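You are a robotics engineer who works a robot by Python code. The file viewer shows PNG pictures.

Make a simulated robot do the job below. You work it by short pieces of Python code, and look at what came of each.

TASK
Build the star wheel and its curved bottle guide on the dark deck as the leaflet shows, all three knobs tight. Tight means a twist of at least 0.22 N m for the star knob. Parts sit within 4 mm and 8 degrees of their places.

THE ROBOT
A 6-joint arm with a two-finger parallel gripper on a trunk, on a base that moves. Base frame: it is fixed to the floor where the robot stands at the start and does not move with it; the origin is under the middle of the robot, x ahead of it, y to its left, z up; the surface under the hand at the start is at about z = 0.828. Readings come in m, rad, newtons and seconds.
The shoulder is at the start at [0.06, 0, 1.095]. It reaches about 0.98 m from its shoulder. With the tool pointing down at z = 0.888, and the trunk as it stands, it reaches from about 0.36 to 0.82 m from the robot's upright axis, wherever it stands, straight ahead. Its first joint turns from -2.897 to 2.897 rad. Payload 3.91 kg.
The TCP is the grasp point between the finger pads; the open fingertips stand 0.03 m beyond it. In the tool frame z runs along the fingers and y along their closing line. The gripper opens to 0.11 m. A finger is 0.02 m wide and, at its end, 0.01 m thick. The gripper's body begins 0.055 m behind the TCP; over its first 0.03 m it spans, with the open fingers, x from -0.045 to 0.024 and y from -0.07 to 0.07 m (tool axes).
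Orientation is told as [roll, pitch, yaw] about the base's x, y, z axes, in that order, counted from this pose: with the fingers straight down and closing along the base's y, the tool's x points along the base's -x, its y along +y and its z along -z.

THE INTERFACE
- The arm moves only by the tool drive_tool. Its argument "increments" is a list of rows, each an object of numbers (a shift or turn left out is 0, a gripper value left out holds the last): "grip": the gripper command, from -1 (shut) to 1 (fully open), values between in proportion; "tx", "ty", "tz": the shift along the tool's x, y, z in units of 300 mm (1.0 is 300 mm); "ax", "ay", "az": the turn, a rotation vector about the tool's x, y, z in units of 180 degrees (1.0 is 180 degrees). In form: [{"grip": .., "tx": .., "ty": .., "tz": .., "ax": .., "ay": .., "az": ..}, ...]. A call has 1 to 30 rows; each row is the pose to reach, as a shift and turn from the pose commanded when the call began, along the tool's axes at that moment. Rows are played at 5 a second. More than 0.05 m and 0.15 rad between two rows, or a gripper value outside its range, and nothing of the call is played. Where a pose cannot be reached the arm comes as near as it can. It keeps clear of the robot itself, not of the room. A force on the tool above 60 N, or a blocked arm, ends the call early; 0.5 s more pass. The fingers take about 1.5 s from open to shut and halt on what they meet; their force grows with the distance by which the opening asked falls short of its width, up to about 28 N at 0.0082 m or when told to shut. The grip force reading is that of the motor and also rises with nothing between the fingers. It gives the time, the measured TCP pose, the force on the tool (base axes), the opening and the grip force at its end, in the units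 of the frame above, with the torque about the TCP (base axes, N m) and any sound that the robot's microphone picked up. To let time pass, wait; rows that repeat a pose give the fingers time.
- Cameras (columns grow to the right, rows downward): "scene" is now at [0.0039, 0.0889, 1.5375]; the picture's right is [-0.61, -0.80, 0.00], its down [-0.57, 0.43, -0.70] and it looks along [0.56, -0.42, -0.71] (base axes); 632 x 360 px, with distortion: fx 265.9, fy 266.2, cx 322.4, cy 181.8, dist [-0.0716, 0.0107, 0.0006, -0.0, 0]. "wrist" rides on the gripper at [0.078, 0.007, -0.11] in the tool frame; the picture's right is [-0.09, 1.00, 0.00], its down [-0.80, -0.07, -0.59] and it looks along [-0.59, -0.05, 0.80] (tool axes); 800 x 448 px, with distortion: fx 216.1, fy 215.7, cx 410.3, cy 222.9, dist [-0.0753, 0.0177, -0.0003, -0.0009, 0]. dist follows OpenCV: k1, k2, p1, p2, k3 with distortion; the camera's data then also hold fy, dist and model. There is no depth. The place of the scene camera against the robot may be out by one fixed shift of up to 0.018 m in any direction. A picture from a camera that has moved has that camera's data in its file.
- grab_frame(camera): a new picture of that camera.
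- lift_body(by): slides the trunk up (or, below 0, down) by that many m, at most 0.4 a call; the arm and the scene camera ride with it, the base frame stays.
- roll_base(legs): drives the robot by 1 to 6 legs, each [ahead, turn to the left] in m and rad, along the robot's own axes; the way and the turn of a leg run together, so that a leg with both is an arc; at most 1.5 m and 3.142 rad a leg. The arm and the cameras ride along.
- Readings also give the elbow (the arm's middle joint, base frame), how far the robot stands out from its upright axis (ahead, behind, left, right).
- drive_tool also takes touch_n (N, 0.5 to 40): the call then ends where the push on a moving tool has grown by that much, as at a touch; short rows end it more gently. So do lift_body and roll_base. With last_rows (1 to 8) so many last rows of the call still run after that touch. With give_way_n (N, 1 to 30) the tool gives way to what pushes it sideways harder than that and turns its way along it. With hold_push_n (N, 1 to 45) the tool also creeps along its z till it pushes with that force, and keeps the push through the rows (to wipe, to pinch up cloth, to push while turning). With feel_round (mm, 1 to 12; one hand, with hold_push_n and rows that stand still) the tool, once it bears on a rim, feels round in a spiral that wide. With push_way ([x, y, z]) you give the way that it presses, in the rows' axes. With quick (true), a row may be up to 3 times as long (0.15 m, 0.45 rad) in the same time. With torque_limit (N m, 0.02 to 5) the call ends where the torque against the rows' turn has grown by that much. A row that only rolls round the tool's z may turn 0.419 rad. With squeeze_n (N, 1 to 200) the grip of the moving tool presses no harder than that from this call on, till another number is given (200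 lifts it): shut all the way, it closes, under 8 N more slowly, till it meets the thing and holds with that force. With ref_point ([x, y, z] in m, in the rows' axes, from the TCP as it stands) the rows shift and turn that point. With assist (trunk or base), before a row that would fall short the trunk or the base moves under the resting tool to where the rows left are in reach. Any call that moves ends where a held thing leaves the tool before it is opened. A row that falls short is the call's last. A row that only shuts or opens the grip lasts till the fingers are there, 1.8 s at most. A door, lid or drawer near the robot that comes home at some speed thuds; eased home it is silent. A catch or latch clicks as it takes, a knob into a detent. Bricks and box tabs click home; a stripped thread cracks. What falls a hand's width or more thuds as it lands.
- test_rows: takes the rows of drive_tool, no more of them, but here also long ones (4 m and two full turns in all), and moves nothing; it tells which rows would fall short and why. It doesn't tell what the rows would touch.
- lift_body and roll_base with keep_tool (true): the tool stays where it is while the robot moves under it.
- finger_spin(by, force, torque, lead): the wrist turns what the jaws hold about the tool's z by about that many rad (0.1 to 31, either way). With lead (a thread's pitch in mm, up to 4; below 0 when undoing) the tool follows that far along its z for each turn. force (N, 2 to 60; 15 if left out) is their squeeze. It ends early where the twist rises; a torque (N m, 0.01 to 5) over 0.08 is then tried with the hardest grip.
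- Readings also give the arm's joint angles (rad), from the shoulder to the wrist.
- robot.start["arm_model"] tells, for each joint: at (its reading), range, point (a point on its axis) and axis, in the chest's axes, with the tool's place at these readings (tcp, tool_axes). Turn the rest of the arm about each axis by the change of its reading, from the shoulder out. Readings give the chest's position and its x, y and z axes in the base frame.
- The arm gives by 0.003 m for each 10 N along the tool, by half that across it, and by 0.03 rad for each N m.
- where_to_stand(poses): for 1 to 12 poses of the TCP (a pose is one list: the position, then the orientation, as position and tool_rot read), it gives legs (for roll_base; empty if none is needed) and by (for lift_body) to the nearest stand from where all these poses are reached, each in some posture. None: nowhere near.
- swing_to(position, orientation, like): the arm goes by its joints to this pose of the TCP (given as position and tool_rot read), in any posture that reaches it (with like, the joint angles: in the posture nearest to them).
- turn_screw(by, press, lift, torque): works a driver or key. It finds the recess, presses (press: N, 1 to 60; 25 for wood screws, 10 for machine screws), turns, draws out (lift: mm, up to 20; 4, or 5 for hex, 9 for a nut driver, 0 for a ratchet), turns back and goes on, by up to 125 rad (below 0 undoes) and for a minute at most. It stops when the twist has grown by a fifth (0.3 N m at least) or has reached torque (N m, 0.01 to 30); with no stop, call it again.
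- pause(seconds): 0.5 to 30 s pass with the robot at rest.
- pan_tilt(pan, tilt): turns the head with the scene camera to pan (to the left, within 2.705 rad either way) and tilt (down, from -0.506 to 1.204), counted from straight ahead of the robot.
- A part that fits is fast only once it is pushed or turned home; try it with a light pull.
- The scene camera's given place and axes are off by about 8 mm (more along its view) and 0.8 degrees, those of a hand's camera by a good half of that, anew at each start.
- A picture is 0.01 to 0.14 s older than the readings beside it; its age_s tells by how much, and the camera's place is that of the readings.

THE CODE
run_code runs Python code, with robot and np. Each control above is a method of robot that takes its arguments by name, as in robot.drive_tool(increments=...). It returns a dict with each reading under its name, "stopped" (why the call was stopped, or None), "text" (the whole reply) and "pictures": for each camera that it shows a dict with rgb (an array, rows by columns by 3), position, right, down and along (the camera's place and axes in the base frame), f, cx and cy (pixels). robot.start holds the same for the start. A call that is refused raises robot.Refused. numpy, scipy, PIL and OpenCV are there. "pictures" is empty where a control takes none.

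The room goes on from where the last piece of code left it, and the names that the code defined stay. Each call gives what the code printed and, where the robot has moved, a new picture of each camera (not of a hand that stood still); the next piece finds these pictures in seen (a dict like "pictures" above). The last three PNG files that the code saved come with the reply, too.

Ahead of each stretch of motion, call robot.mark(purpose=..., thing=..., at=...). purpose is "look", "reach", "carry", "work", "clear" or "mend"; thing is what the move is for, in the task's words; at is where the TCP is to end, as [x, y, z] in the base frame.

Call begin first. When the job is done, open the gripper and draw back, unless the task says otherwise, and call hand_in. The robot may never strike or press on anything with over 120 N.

Request:
begin()

```text
The code runs in /workdir/runs/start0.
clock: 0.0
position: [0.4971, -0.0439, 1.1709]
tool_rot: [-0.001, -0.002, 0.0]
ft_force: [0.0, -0.1, 0.5]
moment: [0.0, 0.02, -0.01]
width: 0.1101
finger_force: 0.1
joint angles: [0.099, 0.117, 0.0, 1.859, 0.0, 1.166, -0.099]
elbow: [0.144, -0.0095, 1.4889]
trunk travel left (down, up): [-0.52, 0.09]
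robot x, y, heading: [-0.0019, -0.0031, 0.0]
stands out: [0.542, 0.26, 0.263, 0.263]
chest position: [0.0, 0.0006, 1.0938]
chest axes: [[1.0, 0.0001, -0.0001], [-0.0001, 1.0, 0.0], [0.0001, 0.0, 1.0]]
head pan, tilt: [-0.651, 0.794]
at 0 s; pictures: scene, wrist
```

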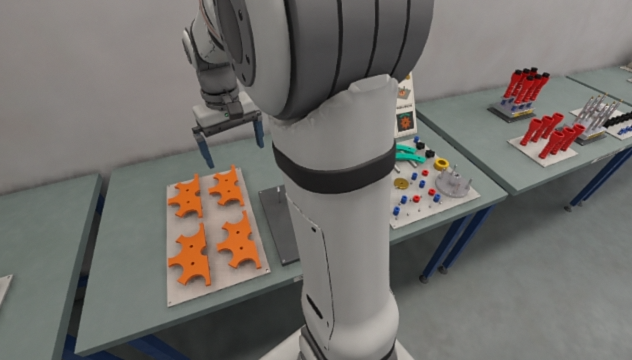

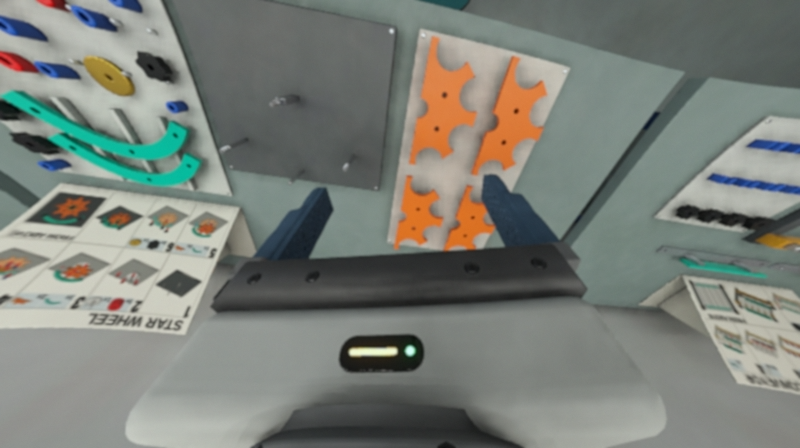

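```python
import numpy as np, cv2
from PIL import Image
print(robot.start.keys())
for k,v in robot.start.items():
    if k not in('pictures',): print(k, v)
for c,p in robot.start['pictures'].items():
    print(c,{k:(v if k!='rgb' else v.shape) for k,v in p.items()})
def save(im,name,s=1,crop=None,rot=False):
    if crop: im=im[crop[1]:crop[3],crop[0]:crop[2]]
    if s!=1: im=cv2.resize(im,None,fx=s,fy=s,interpolation=cv2.INTER_CUBIC)
    if rot: im=im[::-1,::-1]
    Image.fromarray(np.ascontiguousarray(im)).save(name)
P=robot.start['pictures']
save(P['wrist']['rgb'],'a.png',4,(0,160,280,350),True)
save(P['wrist']['rgb'],'b.png',3.5,(0,0,420,220),True)
save(P['scene']['rgb'],'c.png',5,(370,60,520,240))
```

```text
dict_keys(['stopped', 'text', 'clock', 'position', 'tool_rot', 'ft_force', 'moment', 'width', 'finger_force', 'joint angles', 'elbow', 'trunk travel left (down, up)', 'robot x, y, heading', 'stands out', 'chest position', 'chest axes', 'head pan, tilt', 'pictures', 'arm_model'])
stopped None
text clock: 0.0
position: [0.4971, -0.0439, 1.1709]
tool_rot: [-0.001, -0.002, 0.0]
ft_force: [0.0, -0.1, 0.5]
moment: [0.0, 0.02, -0.01]
width: 0.1101
finger_force: 0.1
joint angles: [0.099, 0.117, 0.0, 1.859, 0.0, 1.166, -0.099]
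elbow: [0.144, -0.0095, 1.4889]
trunk travel left (down, up): [-0.52, 0.09]
robot x, y, heading: [-0.0019, -0.0031, 0.0]
stands out: [0.542, 0.26, 0.263, 0.263]
chest position: [0.0, 0.0006, 1.0938]
chest axes: [[1.0, 0.0001, -0.0001], [-0.0001, 1.0, 0.0], [0.0001, 0.0, 1.0]]
head pan, tilt: [-0.651, 0.794]
clock 0.0
position [0.4971, -0.0439, 1.1709]
tool_rot [-0.001, -0.002, 0.0]
ft_force [0.0, -0.1, 0.5]
moment [0.0, 0.02, -0.01]
width 0.1101
finger_force 0.1
joint angles [0.099, 0.117, 0.0, 1.859, 0.0, 1.166, -0.099]
elbow [0.144, -0.0095, 1.4889]
trunk travel left (down, up) [-0.52, 0.09]
robot x, y, heading [-0.0019, -0.0031, 0.0]
stands out [0.542, 0.26, 0.263, 0.263]
chest position [0.0, 0.0006, 1.0938]
chest axes [[1.0, 0.0001, -0.0001], [-0.0001, 1.0, 0.0], [0.0001, 0.0, 1.0]]
head pan, tilt [-0.651, 0.794]
arm_model {'at': [0.10001, 0.11676, 0.0, 1.85895, -0.00017, 1.16588, -0.10001], 'range': [[-2.86234, 2.86234], [-1.46608, 2.05949], [0.0, 0.0], [0.03491, 2.56563], [-2.86234, 2.86234], [-2.00713, 2.00713], [-3.00197, 3.00197]], 'point': [[0.0599, 0.0, -0.1598], [0.0599, 0.0, 0.0002], [0.0738, -0.0014, 0.1193], [0.1436, -0.0084, 0.393], [0.2667, -0.0208, 0.3811], [0.4968, -0.0439, 0.282], [0.4968, -0.0439, 0.212]], 'axis': [[0.0001, 0.0, -1.0], [0.0999, 0.995, 0.0], [0.0, 0.0, 0.0], [0.0999, 0.995, 0.0], [0.9146, -0.0918, -0.3939], [0.0999, 0.995, -0.0001], [0.0001, -0.0001, -1.0]], 'slides': [False, False, False, False, False, False, False], 'tcp': [0.4968, -0.0439, 0.077], 'tool_axes': [[-1.0, 0.0, -0.0001], [0.0, 1.0, -0.0001], [0.0001, -0.0001, -1.0]]}
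scene {'position': array([0.0039, 0.0889, 1.5375]), 'right': array([-6.059e-01, -7.956e-01,  1.000e-04]), 'down': array([-0.5675,  0.4321, -0.7008]), 'along': array([ 0.5575, -0.4247, -0.7133]), 'f': 265.9, 'cx': 322.4, 'cy': 181.8, 'fy': 266.2, 'dist': array([-0.0716,  0.0107,  0.0006, -0.    ,  0.    ]), 'model': 'radial', 'age_s': 0.029, 'rgb': (360, 632, 3)}
wrist {'position': array([ 0.4185, -0.0382,  1.2816]), 'right': array([ 8.840e-02,  9.961e-01, -9.000e-04]), 'down': array([ 0.8006, -0.0706,  0.5949]), 'along': array([ 0.5925, -0.0534, -0.8038]), 'f': 216.1, 'cx': 410.3, 'cy': 222.9, 'fy': 215.7, 'dist': array([-0.0753,  0.0177, -0.0003, -0.0009,  0.    ]), 'model': 'radial', 'age_s': 0.034, 'rgb': (448, 800, 3)}
at 0 s; pictures: a.png, b.png, c.png
```

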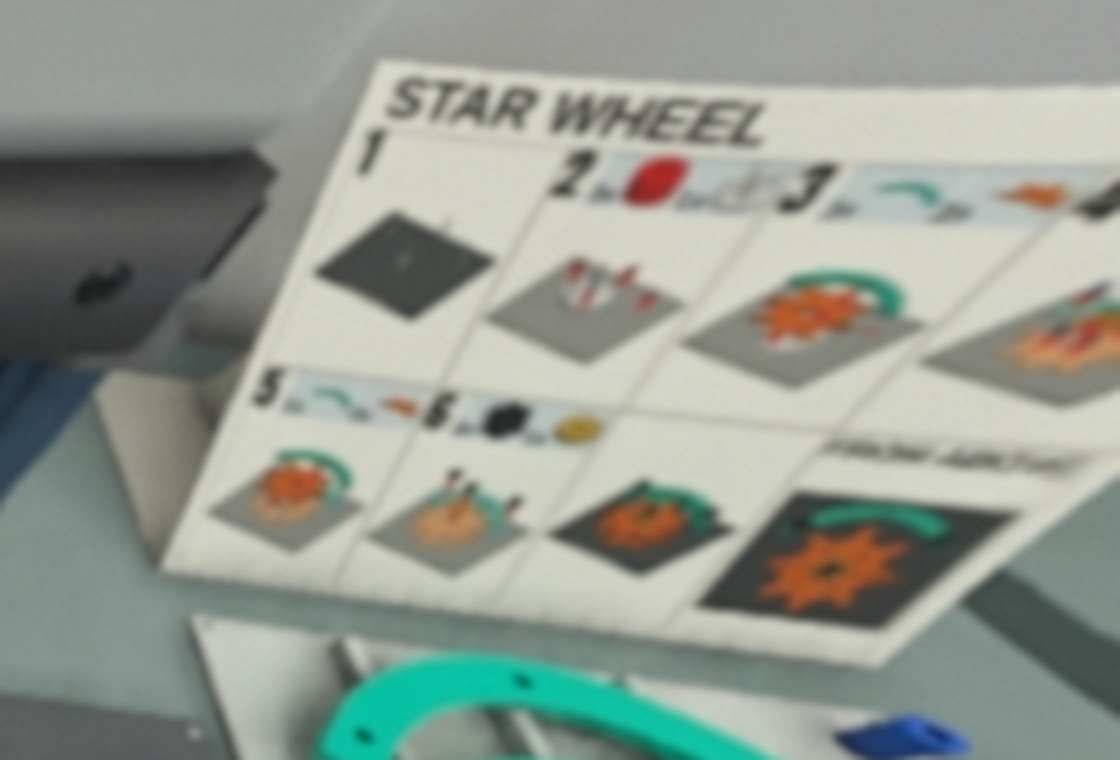

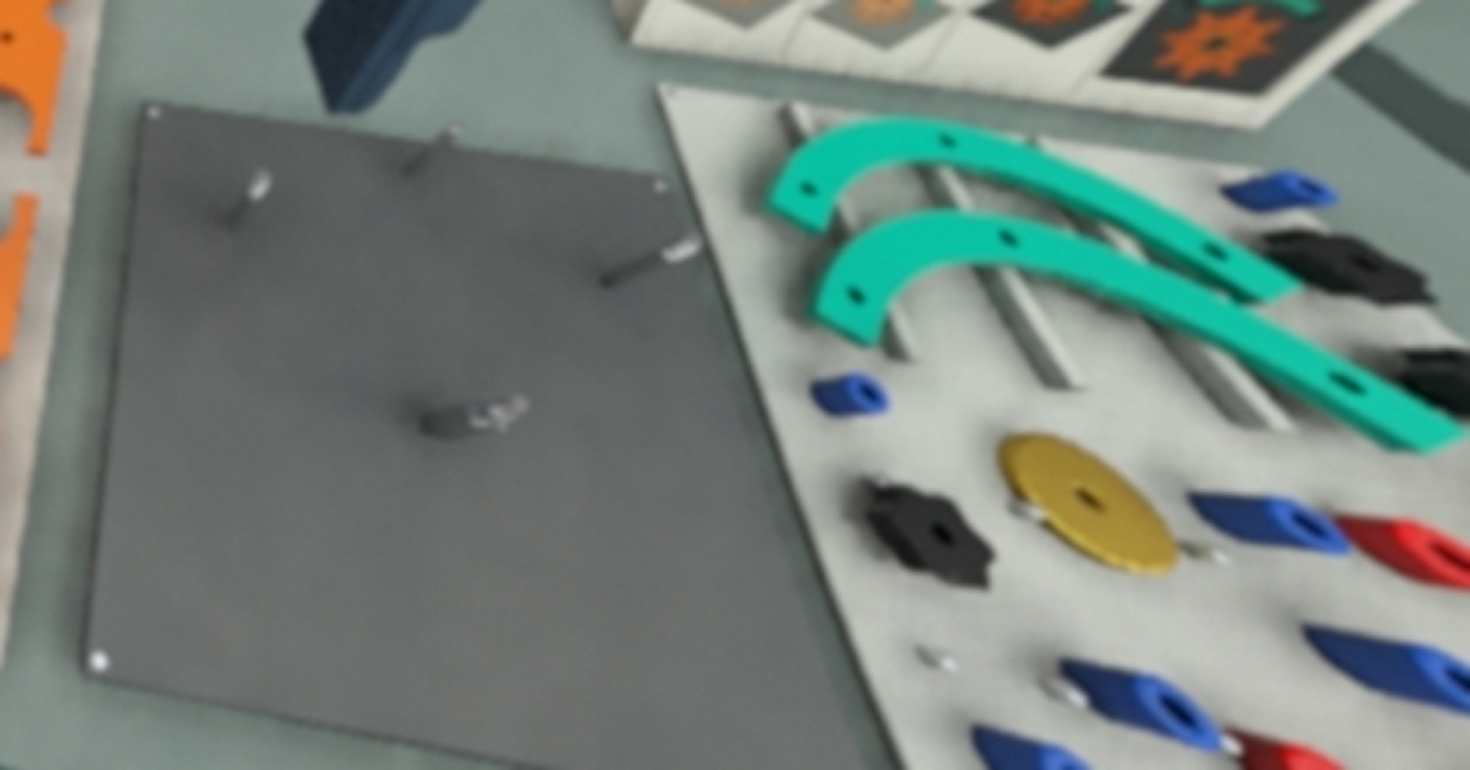

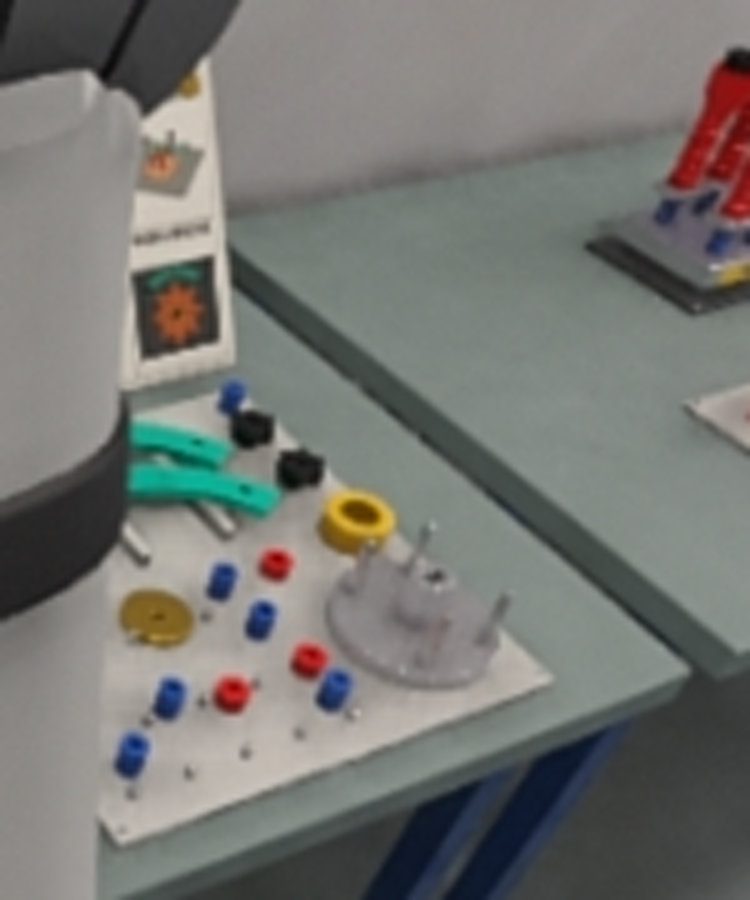

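```python
from scipy.spatial.transform import Rotation as Rot
import pickle, os
def camR(p): return np.array([p['right'],p['down'],p['along']],float)
def proj(p,X):
    X=np.asarray(X,float); c=(X-p['position'])@camR(p).T
    x=c[...,0]/c[...,2]; y=c[...,1]/c[...,2]
    k1,k2,p1,p2,k3=p['dist']; r2=x*x+y*y
    d=1+k1*r2+k2*r2**2+k3*r2**3
    xd=x*d+2*p1*x*y+p2*(r2+2*x*x); yd=y*d+p1*(r2+2*y*y)+2*p2*x*y
    uv=np.stack([p['f']*xd+p['cx'],p['fy']*yd+p['cy']],-1)
    uv[c[...,2]<=0]=-1e4
    return uv
def ray(p,uv):
    uv=np.asarray(uv,float); xd=(uv[...,0]-p['cx'])/p['f']; yd=(uv[...,1]-p['cy'])/p['fy']
    k1,k2,p1,p2,k3=p['dist']; x=xd.copy(); y=yd.copy()
    for i in range(60):
        r2=x*x+y*y; d=1+k1*r2+k2*r2**2+k3*r2**3
        x=(xd-2*p1*x*y-p2*(r2+2*x*x))/d; y=(yd-p1*(r2+2*y*y)-2*p2*x*y)/d
    v=np.stack([x,y,np.ones_like(x)],-1)@camR(p)
    return v/np.linalg.norm(v,axis=-1,keepdims=True)
def onz(p,uv,z):
    v=ray(p,uv); t=(z-p['position'][2])/v[...,2]
    return p['position']+v*t[...,None]
def ortho(p,xr,yr,z,res=0.001,name=None,grid=0.05):
    # picture: up=+x, left=+y
    xs=np.arange(xr[1],xr[0],-res); ys=np.arange(yr[1],yr[0],-res)
    XX,YY=np.meshgrid(xs,ys,indexing='ij')
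    uv=proj(p,np.stack([XX,YY,np.full_like(XX,z)],-1)).astype(np.float32)
    im=cv2.remap(p['rgb'],uv[...,0],uv[...,1],cv2.INTER_CUBIC)
    if grid:
        for x in np.arange(np.ceil(xr[0]/grid)*grid,xr[1],grid):
            r=int(round((xr[1]-x)/res)); cv2.line(im,(0,r),(8,r),(255,255,0),1); cv2.putText(im,'%.2f'%x,(10,r+4),0,0.4,(255,255,0),1)
            for y in np.arange(np.ceil(yr[0]/grid)*grid,yr[1],grid):
                c=int(round((yr[1]-y)/res)); cv2.drawMarker(im,(c,r),(255,0,255),cv2.MARKER_CROSS,5,1)
        for y in np.arange(np.ceil(yr[0]/grid)*grid,yr[1],grid):
            c=int(round((yr[1]-y)/res)); cv2.line(im,(c,0),(c,8),(255,255,0),1); cv2.putText(im,'%.2f'%y,(c-15,20),0,0.4,(255,255,0),1)
    if name: Image.fromarray(im).save(name)
    return im
ortho(P['wrist'],(0.25,1.0),(-0.85,0.35),0.828,0.001,'a.png')
ortho(P['scene'],(0.15,1.0),(-0.95,0.35),0.828,0.001,'b.png')
```

```text
at 0 s; pictures: a.png, b.png
```

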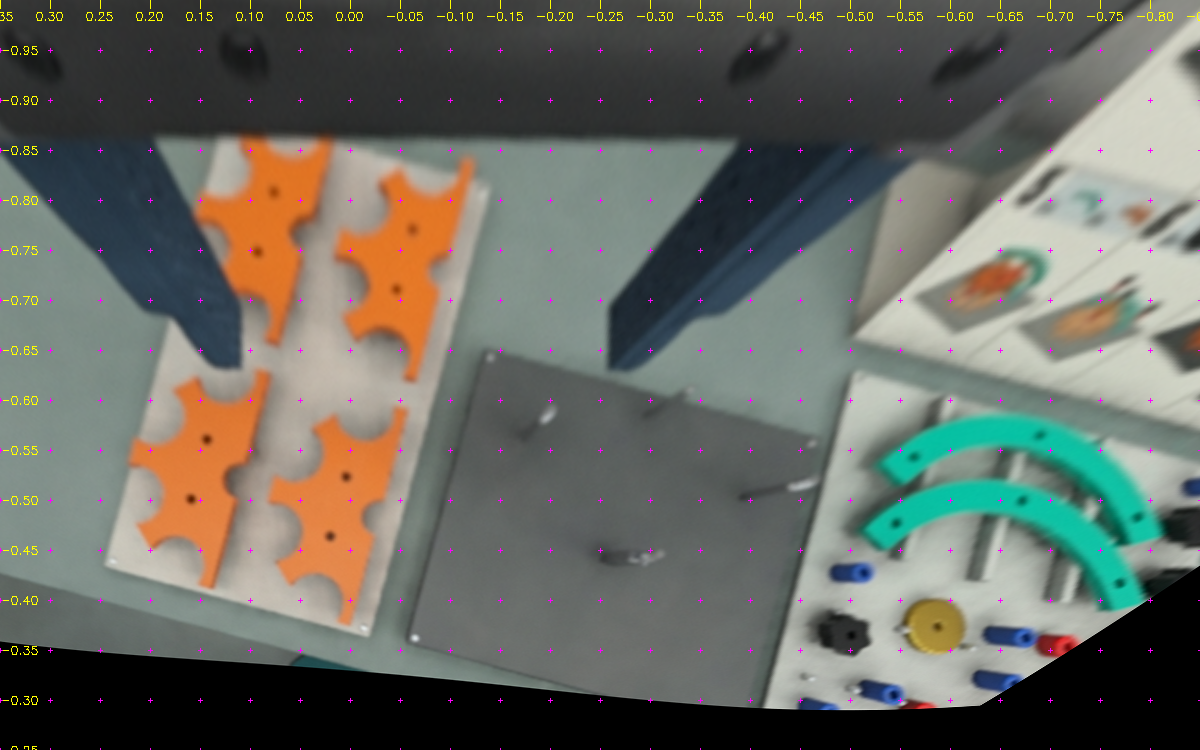

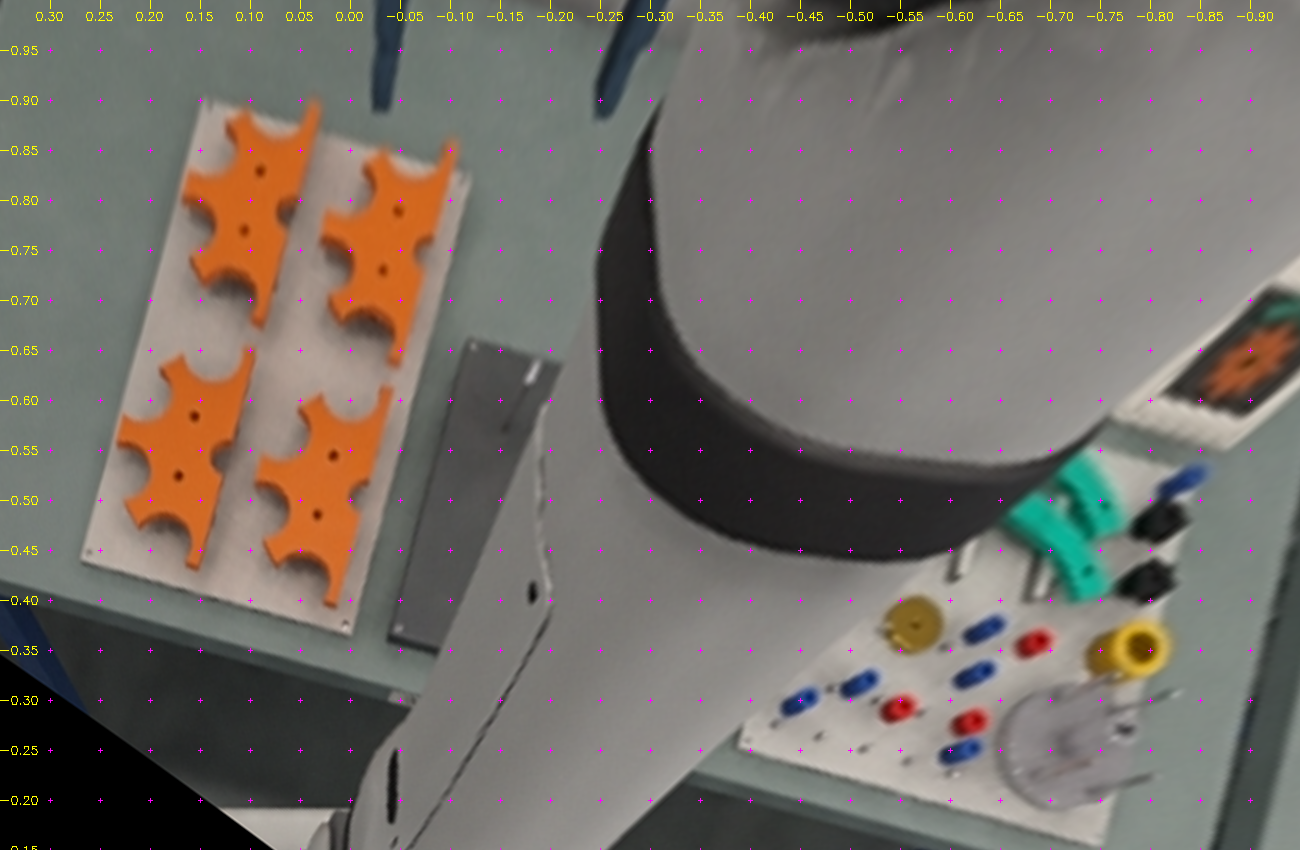

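```python
w=P['wrist']
BL=onz(w,[239.5,207],0.828); BR=onz(w,[60,183.3],0.828)
print(BL,BR,np.linalg.norm(BR-BL))
e=(BR-BL)/np.linalg.norm(BR-BL); print(e,np.degrees(np.arctan2(e[1],e[0])))
v=ray(w,[185,334]); t=((BL-w['position'])@e)/(v@e); TL=w['position']+t*v; print(TL,np.linalg.norm(TL-BL))
R0=np.diag([-1.,1,-1])
def rpy2R(r): return Rot.from_euler('xyz',r).as_matrix()@R0
def R2rpy(R): return Rot.from_matrix(R@R0.T).as_euler('xyz')
def Rz(a): return Rot.from_rotvec([0,0,a]).as_matrix()
def down(yaw): return Rz(yaw)@R0
AM=robot.start['arm_model']
def fk(q,chest=None,axes=None):
    R=np.eye(3); t=np.zeros(3)
    for i in range(7):
        a=np.array(AM['axis'][i]); 
        if np.linalg.norm(a)<0.5: continue
        a=a/np.linalg.norm(a); p=np.array(AM['point'][i])
        Ri=Rot.from_rotvec(a*(q[i]-AM['at'][i])).as_matrix()
        t=t+R@(p-Ri@p); R=R@Ri
    pos=R@np.array(AM['tcp'])+t; Rt=R@np.array(AM['tool_axes']).T
    if chest is not None:
        A=np.array(axes).T; pos=A@pos+chest; Rt=A@Rt
    return pos,Rt
print(fk(robot.start['joint angles'],robot.start['chest position'],robot.start['chest axes']))
def ps(x,y,z,yaw): return [x,y,z,0,0,yaw]
for name,pp in dict(hub=[ps(.25,-.71,.88,-.26)],farblue=[ps(.5,-.8,.86,-.26)],star=[ps(.79,.09,.86,-.26)],
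   allp=[ps(.25,-.71,.88,-.26),ps(.5,-.8,.86,-.26),ps(.78,.09,.86,-.26),ps(.445,-.25,.88,-.26),ps(.29,-.43,.86,-.26)]).items():
    try: print(name,robot.where_to_stand(poses=pp))
    except Exception as ex: print(name,ex)
```

```text
[ 0.66340883 -0.50262087  0.828     ] [ 0.55870528 -0.90744697  0.828     ] 0.4181471006003983
[-0.25039884 -0.96814277  0.        ] -104.50111466215769
[ 0.80707806 -0.53977924  1.08616704] 0.29777812409695015
(array([ 0.49683745, -0.04277494,  1.1706272 ]), array([[-9.99999937e-01, -3.30054496e-05, -3.92451070e-04],
       [-3.30331311e-05,  1.00000000e+00,  9.60100806e-05],
       [ 3.92447897e-04,  9.60130405e-05, -9.99999933e-01]]))
hub {'stopped': None, 'text': 'legs: [[0.0, -1.571], [0.15, 0.0], [0.0, 1.571]]\nby: 0.0', 'legs': [[0.0, -1.571], [0.15, 0.0], [0.0, 1.571]], 'by': 0.0, 'pictures': {}}
farblue {'stopped': None, 'text': 'legs: [[0.0, -1.571], [0.375, 0.0], [0.0, 1.571]]\nby: 0.0', 'legs': [[0.0, -1.571], [0.375, 0.0], [0.0, 1.571]], 'by': 0.0, 'pictures': {}}
star {'stopped': None, 'text': 'legs: [[0.15, 0.0]]\nby: 0.0', 'legs': [[0.15, 0.0]], 'by': 0.0, 'pictures': {}}
allp {'stopped': None, 'text': 'legs: [[0.0, -0.785], [0.2121, 0.0], [0.0, 0.524]]\nby: -0.2', 'legs': [[0.0, -0.785], [0.2121, 0.0], [0.0, 0.524]], 'by': -0.2, 'pictures': {}}
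at 0 s; pictures: scene, wrist
```

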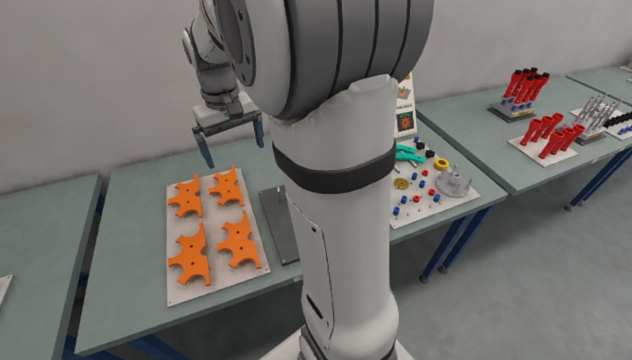

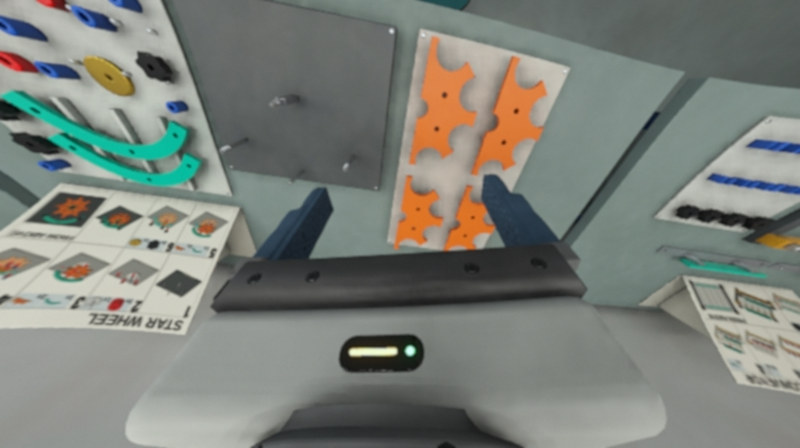

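```python
robot.mark(purpose='look',thing='table edge in front of the robot',at=[0.497,-0.044,1.171])
r=robot.pan_tilt(pan=-0.45,tilt=1.2)
print(r['text'])
s=robot.grab_frame(camera='scene')
print(s.keys())
s1=s['pictures']['scene']
save(s1['rgb'],'a.png',2.2)
ortho(s1,(-0.2,0.7),(-0.8,0.5),0.828,0.001,'b.png')
```

```text
clock: 1.3
position: [0.4971, -0.044, 1.1709]
tool_rot: [-0.001, -0.002, 0.0]
ft_force: [0.1, -0.6, 0.0]
moment: [0.01, 0.01, 0.05]
width: 0.1101
finger_force: 0.1
joint angles: [0.099, 0.117, 0.0, 1.859, 0.0, 1.166, -0.099]
elbow: [0.144, -0.0095, 1.4889]
trunk travel left (down, up): [-0.52, 0.09]
robot x, y, heading: [-0.0019, -0.0031, 0.0]
stands out: [0.542, 0.26, 0.263, 0.263]
chest position: [0.0, 0.0006, 1.0938]
chest axes: [[1.0, 0.0001, -0.0001], [-0.0001, 1.0, 0.0], [0.0001, 0.0, 1.0]]
head pan, tilt: [-0.45, 1.201]
dict_keys(['stopped', 'text', 'taken', 'pictures'])
at 1 s; pictures: scene, wrist, a.png, b.png
```

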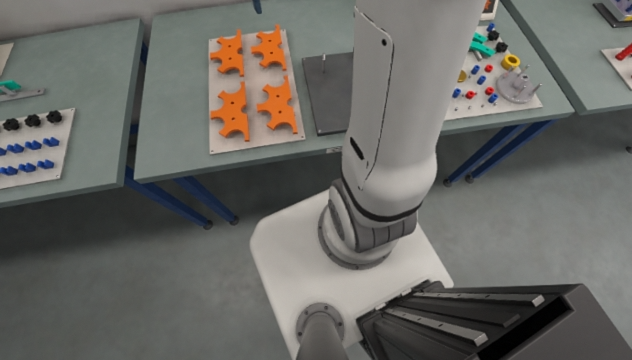

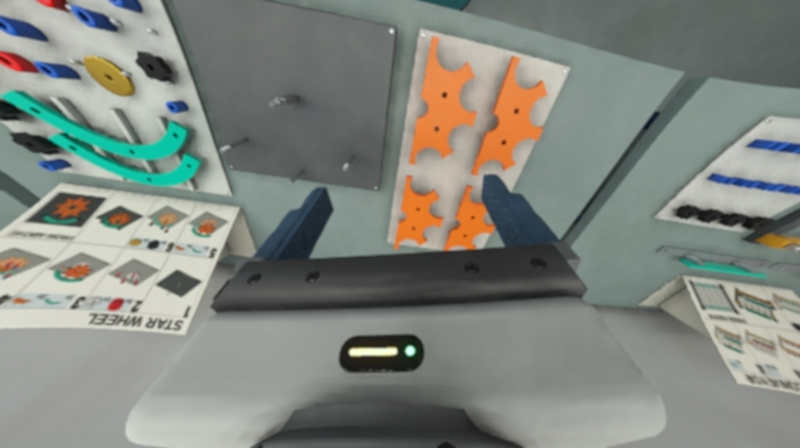

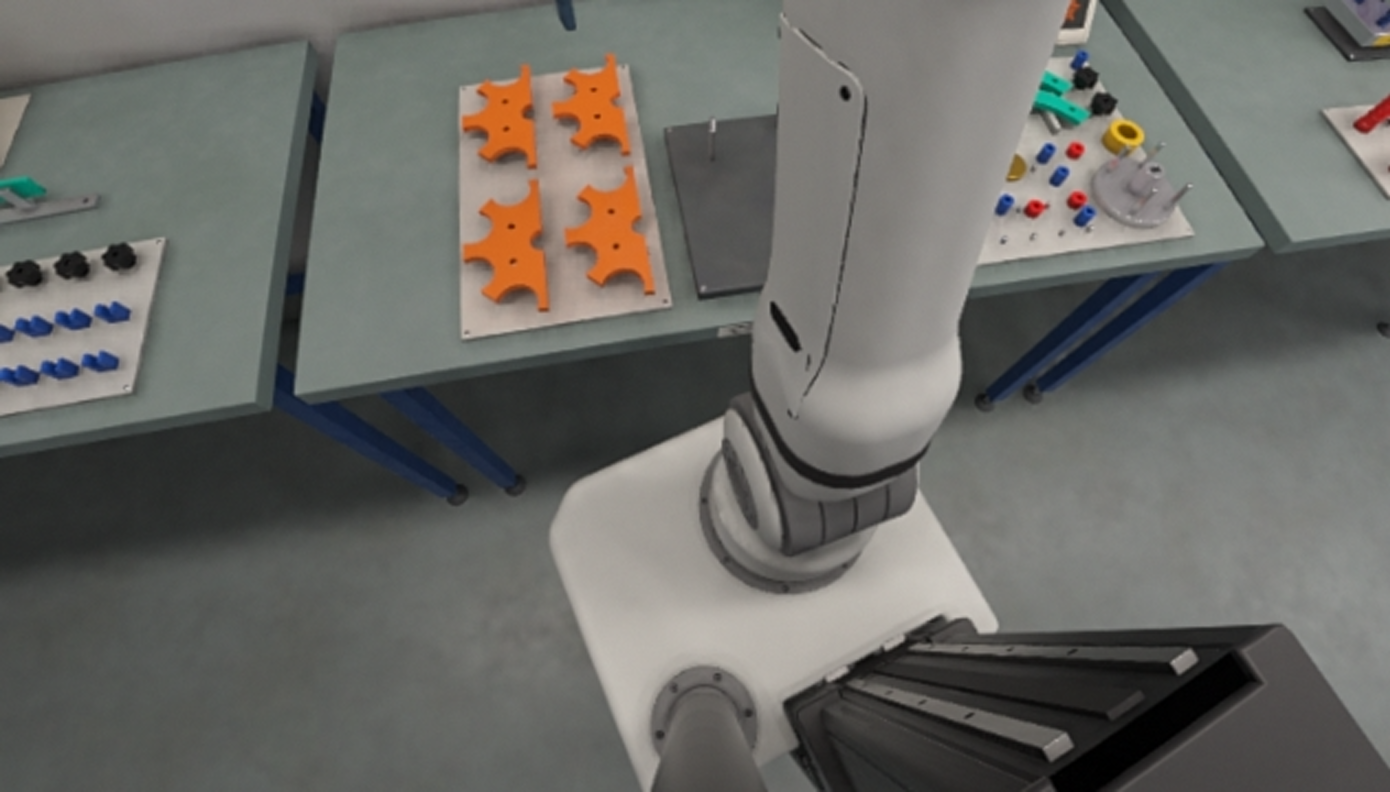

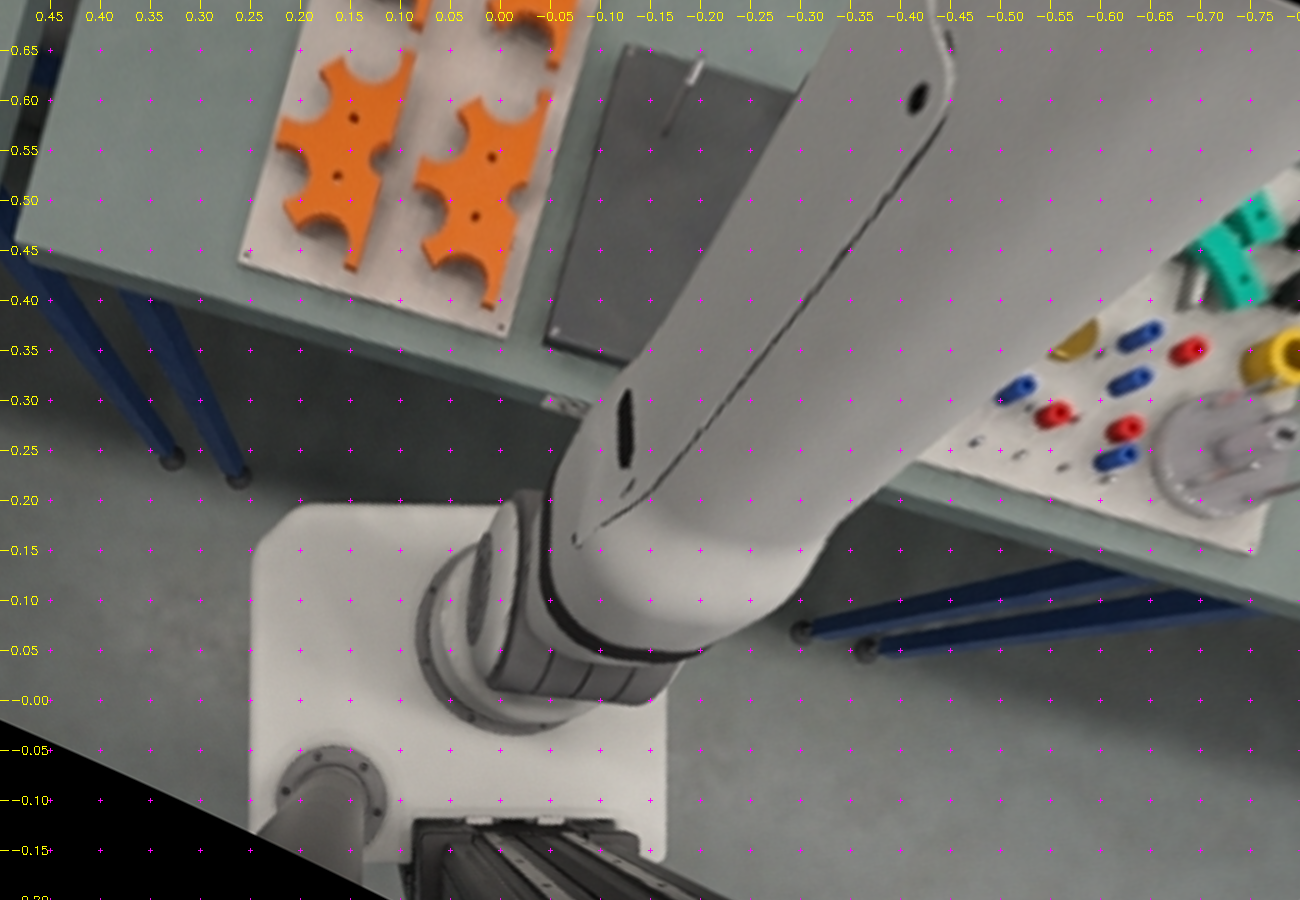

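```python
YAW=-0.253
U=np.array([np.cos(YAW),np.sin(YAW),0]); V=np.array([-np.sin(YAW),np.cos(YAW),0]); Z=np.array([0,0,1.])
def W(u,v,z=0): return u*U+v*V+z*Z
def T(X): X=np.asarray(X,float); return np.stack([X@U,X@V,X[...,2]],-1)
LOG={'start_w':P['wrist'],'start_s':P['scene'],'s1':s1}
robot.mark(purpose='reach',thing='stand in front of the dark deck',at=list(np.round(W(0.57,-0.216,1.171),3)))
r=robot.roll_base(legs=[[0,-1.823],[0.102,0],[0.11,1.57]])
print(r['text']); print(r['pictures'].keys())
print(T([*r['robot x, y, heading'][:2],0]))
```

```text
clock: 11.3
position: [0.4871, -0.3667, 1.1714]
tool_rot: [0.003, -0.001, -0.265]
ft_force: [-0.5, 0.6, 0.0]
moment: [-0.07, 0.0, 0.0]
width: 0.1101
finger_force: 0.0
joint angles: [0.101, 0.115, 0.0, 1.861, 0.003, 1.164, -0.101]
elbow: [0.156, -0.2437, 1.4892]
trunk travel left (down, up): [-0.52, 0.09]
robot x, y, heading: [0.0213, -0.1959, -0.269]
stands out: [0.542, 0.26, 0.263, 0.263]
chest position: [0.0207, -0.1952, 1.0951]
chest axes: [[0.965, -0.2624, -0.0001], [0.2624, 0.965, -0.0002], [0.0001, 0.0002, 1.0]]
head pan, tilt: [-0.45, 1.201]
dict_keys([])
[ 0.06965758 -0.1843321   0.        ]
at 11 s; pictures: scene, wrist
```

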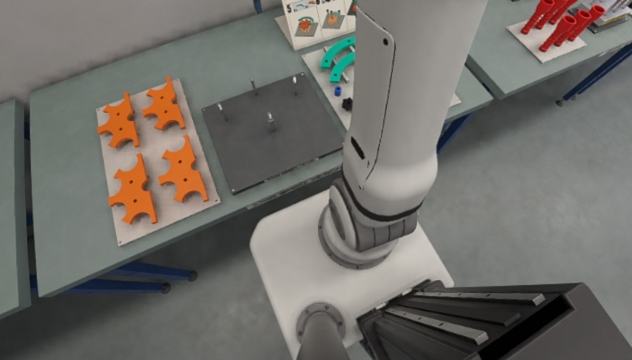

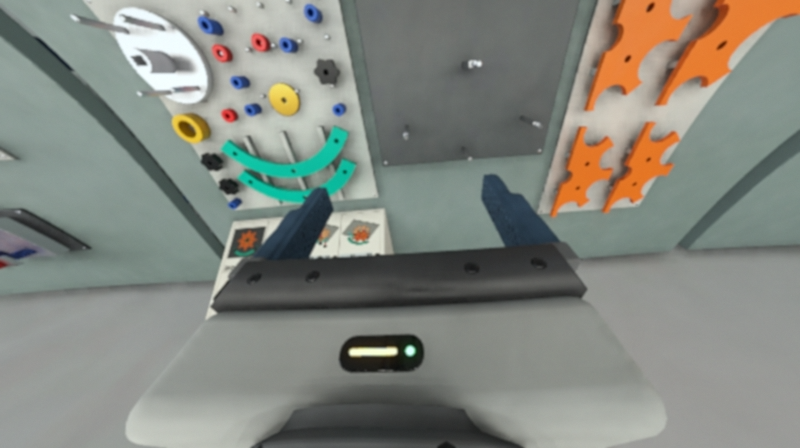

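```python
from scipy.spatial.transform import Slerp
LOG['stand_w']=seen['wrist']; LOG['stand_s']=seen['scene']
S={'r':r}
def meas(r=None):
    r=r or S['r']; return np.array(r['position'],float),rpy2R(r['tool_rot'])
S['cmd']=meas(); S['grip']=1.0
def brief(r):
    p,R=meas(r); e=R2rpy(Rz(-YAW)@R)
    print('t=%.1f'%r['clock'],'uvz',np.round(T(p),4),'rpy(table)',np.round(e,3),'F',np.round(T(r['ft_force']),1),'M',np.round(T(r['moment']),2),'w',r['width'],'gf',r['finger_force'],'q',r['joint angles'],'chest z',r['chest position'][2],'stopped:',r['stopped'])
    known=('clock','position','tool_rot','ft_force','moment','width','finger_force','joint angles','elbow','trunk travel','robot x','stands out','chest','head pan')
    for l in r['text'].split('\n'):
        if not l.startswith(known): print('   >>',l)
def row(p,R,g=None,base=None):
    p0,Rb=base or S['cmd']
    d=Rb.T@(np.asarray(p)-p0)/0.3; a=Rot.from_matrix(Rb.T@R).as_rotvec()/np.pi
    o=dict(tx=float(d[0]),ty=float(d[1]),tz=float(d[2]),ax=float(a[0]),ay=float(a[1]),az=float(a[2]))
    if g is not None: o['grip']=float(np.clip(g,-1,1))
    return o
def g_of(wd): return wd/0.055-1
def path(wps,step=0.045,astep=0.135,blend=0.03,g=None,gspan=(0,0.7),ease=True,start=None):
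    # wps: list of (pos,R); corners are rounded; returns list of (p,R,g)
    pts=[start or S['cmd']]+list(wps)
    k=step/astep
    L=[max(np.linalg.norm(np.asarray(b[0])-a[0]),k*Rot.from_matrix(a[1].T@b[1]).magnitude(),1e-6) for a,b in zip(pts[:-1],pts[1:])]
    c=np.r_[0,np.cumsum(L)]; N=max(int(c[-1]/0.001),10); s=np.linspace(0,c[-1],N+1)
    Pp=np.stack([np.interp(s,c,[q[0][i] for q in pts]) for i in range(3)],1)
    sl=Slerp(c,Rot.from_matrix([q[1] for q in pts]))
    if len(pts)>2 and blend>0:
        h=int(blend/(s[1]-s[0])); Q=Pp.copy()
        for i in range(N+1):
            hh=min(h,i,N-i); Q[i]=Pp[i-hh:i+hh+1].mean(0)
        Pp=Q
    n=1
    while True:
        if ease and n>=3:
            wgt=np.ones(n); wgt[0]=0.55; wgt[-1]=0.35
            if n>=4: wgt[-2]=0.75
        else: wgt=np.ones(n)
        f=np.cumsum(wgt)/wgt.sum()
        if c[-1]*wgt.max()/wgt.sum()<=step: break
        n+=1
    out=[]
    for fi in f:
        si=min(fi*c[-1],c[-1]); p=np.array([np.interp(si,s,Pp[:,i]) for i in range(3)])
        gg=None
        if g is not None and fi>=gspan[0]: gg=g
        out.append((p,sl(si).as_matrix(),gg))
    return out
def play(seq,quiet=False,**kw):
    for i in range(0,len(seq),30):
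        part=seq[i:i+30]
        r=robot.drive_tool(increments=[row(*q) for q in part],**kw); S['r']=r
        if r['stopped']: S['cmd']=meas(r); break
        S['cmd']=(np.array(part[-1][0],float),part[-1][1])
    if not quiet:
        brief(r); p,R=meas(r)
        print('   meas-cmd mm',np.round(T(p-S['cmd'][0])*1000,1),'mrad',np.round(T(Rot.from_matrix(R@S['cmd'][1].T).as_rotvec())*1000,1))
    return r
def go(wps,step=0.045,astep=0.135,blend=0.03,g=None,gspan=(0,0.7),ease=True,**kw):
    return play(path(wps,step,astep,blend,g,gspan,ease),**kw)
def test(wps,**kw):
    seq=path(wps,**kw); t=robot.test_rows(increments=[row(*q) for q in seq[-30:]]); print(len(seq),t['text'])
def RT(yaw=0,pitch=0,roll=0): return rpy2R([roll,pitch,yaw+YAW])
def mark(purpose,thing,at): robot.mark(purpose=purpose,thing=thing,at=[float(x) for x in np.round(at,4)])
CAMT=np.array([0.078,0.007,-0.11])
def grab(name=None,cam='wrist'):
    p=robot.grab_frame(camera=cam)['pictures'][cam]; p['tool']=meas(); p['rd']={k:v for k,v in S['r'].items() if k not in('pictures','text')}
    if name: LOG[name]=p
    return p
LB=T(BL); LUP=W(0.5,0,0.866); LN=W(-0.866,0,0.5)
def leaf_pose(s,d,pitch,v=-0.53):
    R=RT(0,-pitch); cam=W(LB[0],v,0.828)+s*LUP+d*LN
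    return cam-R@CAMT,R
A=leaf_pose(0.275,0.23,0.585); print(T(A[0]),T(A[1][:,2]))
test([A])
def leaflet(p,name,k=3,s0=0,s1=0.3,t0=-0.005,t1=0.425):
    ts=np.arange(t0,t1,0.001/k); ss=np.arange(s1,s0,-0.001/k); SS,TT=np.meshgrid(ss,ts,indexing='ij')
    X=BL+SS[...,None]*LUP-TT[...,None]*V
    uv=proj(p,X).astype(np.float32); im=cv2.remap(p['rgb'],uv[...,0],uv[...,1],cv2.INTER_LANCZOS4)
    if name: Image.fromarray(im).save(name)
    return im
```

```text
[ 0.83219207 -0.537       1.13251322] [ 5.52199382e-01  9.99041039e-18 -8.33712086e-01]
11 every row is in reach
at 11 s; pictures: scene, wrist
```

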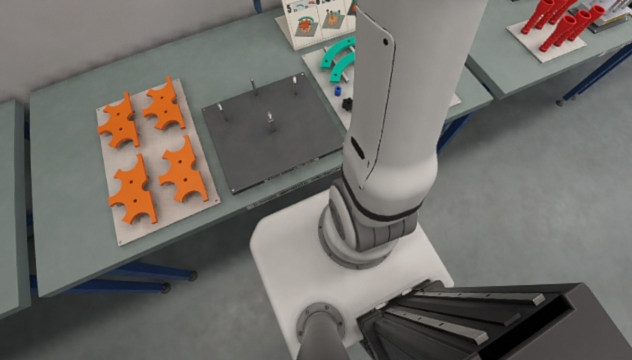

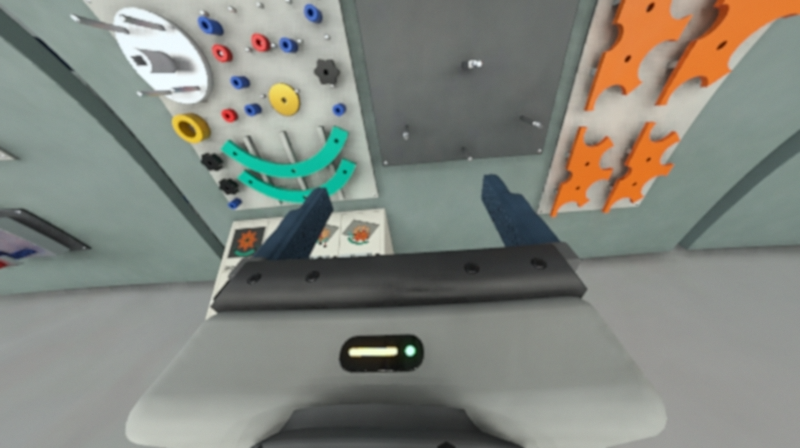

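```python
def overlay(p,polys,name,s=2,crop=None,rot=False,pts=None):
    im=p['rgb']; x0=y0=0
    if crop: x0,y0=crop[:2]; im=im[crop[1]:crop[3],crop[0]:crop[2]]
    im=cv2.resize(im,None,fx=s,fy=s,interpolation=cv2.INTER_CUBIC)
    for pl in polys:
        pl=np.asarray(pl,float)
        if len(pl)<12: pl=np.concatenate([np.linspace(a,b,12) for a,b in zip(pl[:-1],pl[1:])])
        uv=(proj(p,pl)-[x0,y0]+0.5)*s-0.5
        cv2.polylines(im,[np.round(uv*16).astype(np.int32)],False,(255,0,255),1,cv2.LINE_AA,4)
    if pts is not None:
        for q in pts:
            uv=(proj(p,np.asarray(q,float)[None])[0]-[x0,y0]+0.5)*s-0.5
            cv2.drawMarker(im,tuple(int(round(x)) for x in uv),(255,0,255),cv2.MARKER_CROSS,9,1)
    if rot: im=im[::-1,::-1]
    if name: Image.fromarray(np.ascontiguousarray(im)).save(name)
    return im
rect=[BL,BL-0.42*V,BL-0.42*V+0.297*LUP,BL+0.297*LUP,BL]
overlay(LOG['stand_w'],[rect],'a.png',3,(40,0,440,340),True)
overlay(LOG['start_s'],[rect],'b.png',4,(340,30,480,200))
```

```text
at 11 s; pictures: a.png, b.png
```

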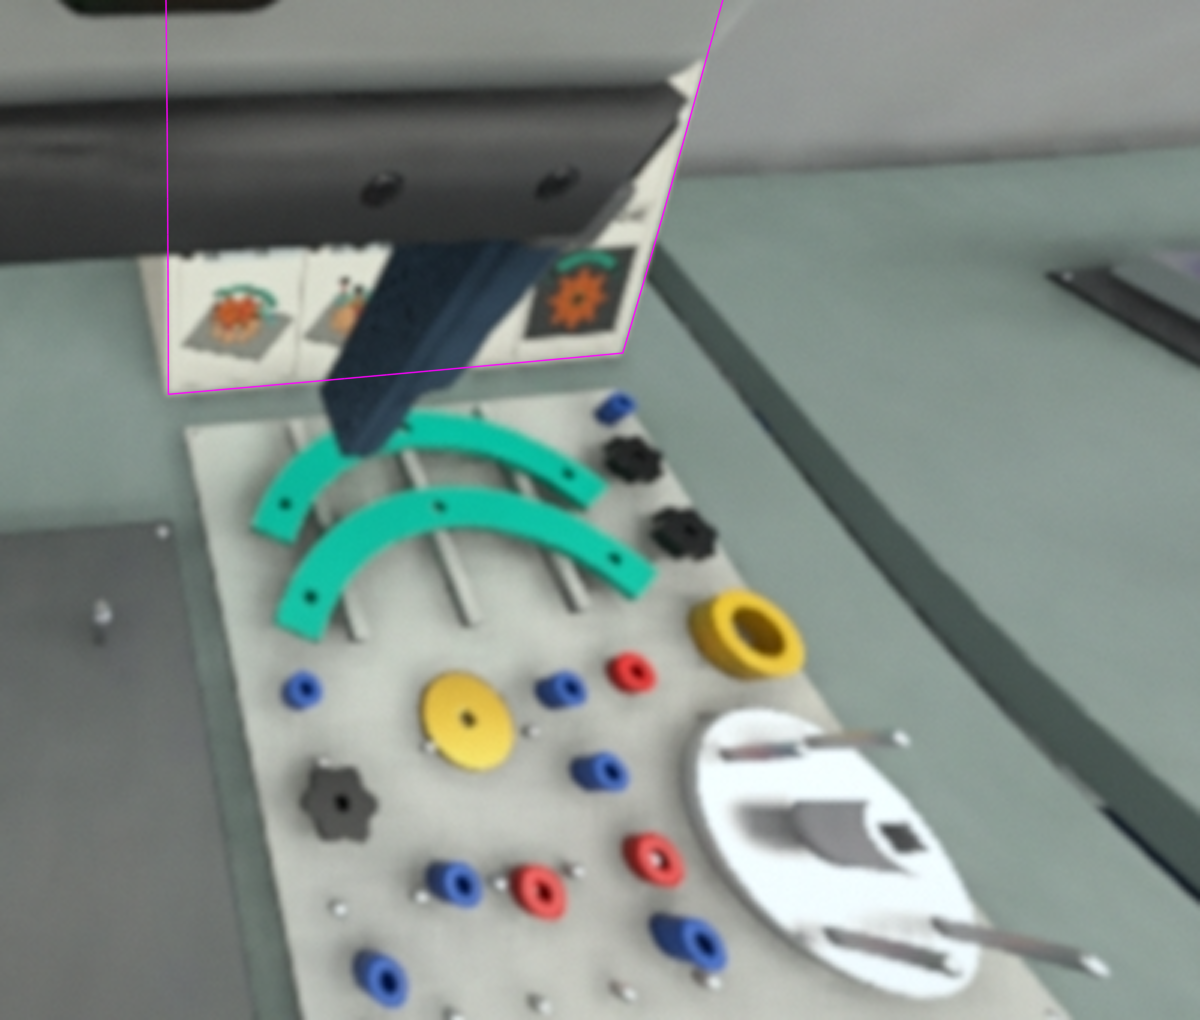

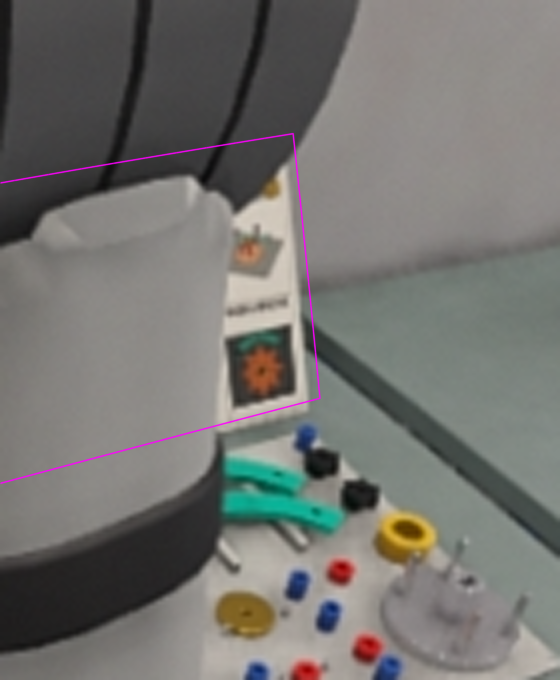

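```python
mark('look','leaflet',A[0])
r=go([A])
p=grab('leafA')
leaflet(p,'a.png',k=5,s0=0.10,s1=0.295,t0=0,t1=0.22)
leaflet(p,'b.png',k=5,s0=0.10,s1=0.295,t0=0.2,t1=0.425)
```

```text
t=14.0 uvz [ 0.8328 -0.5404  1.1316] rpy(table) [-0.    -0.583 -0.003] F [-0.9  0.6 -0.1] M [ 0.02 -0.01  0.  ] w 0.1101 gf 0.0 q [0.527, 0.826, 0.0, 0.939, 0.372, 0.895, -0.702] chest z 1.0951 stopped: None
   >> joints allow a turn about the tool's z of: [3.665, -2.269]
   meas-cmd mm [ 0.6 -3.4 -0.9] mrad [ 0.  2. -3.]
at 14 s; pictures: scene, wrist, a.png, b.png
```

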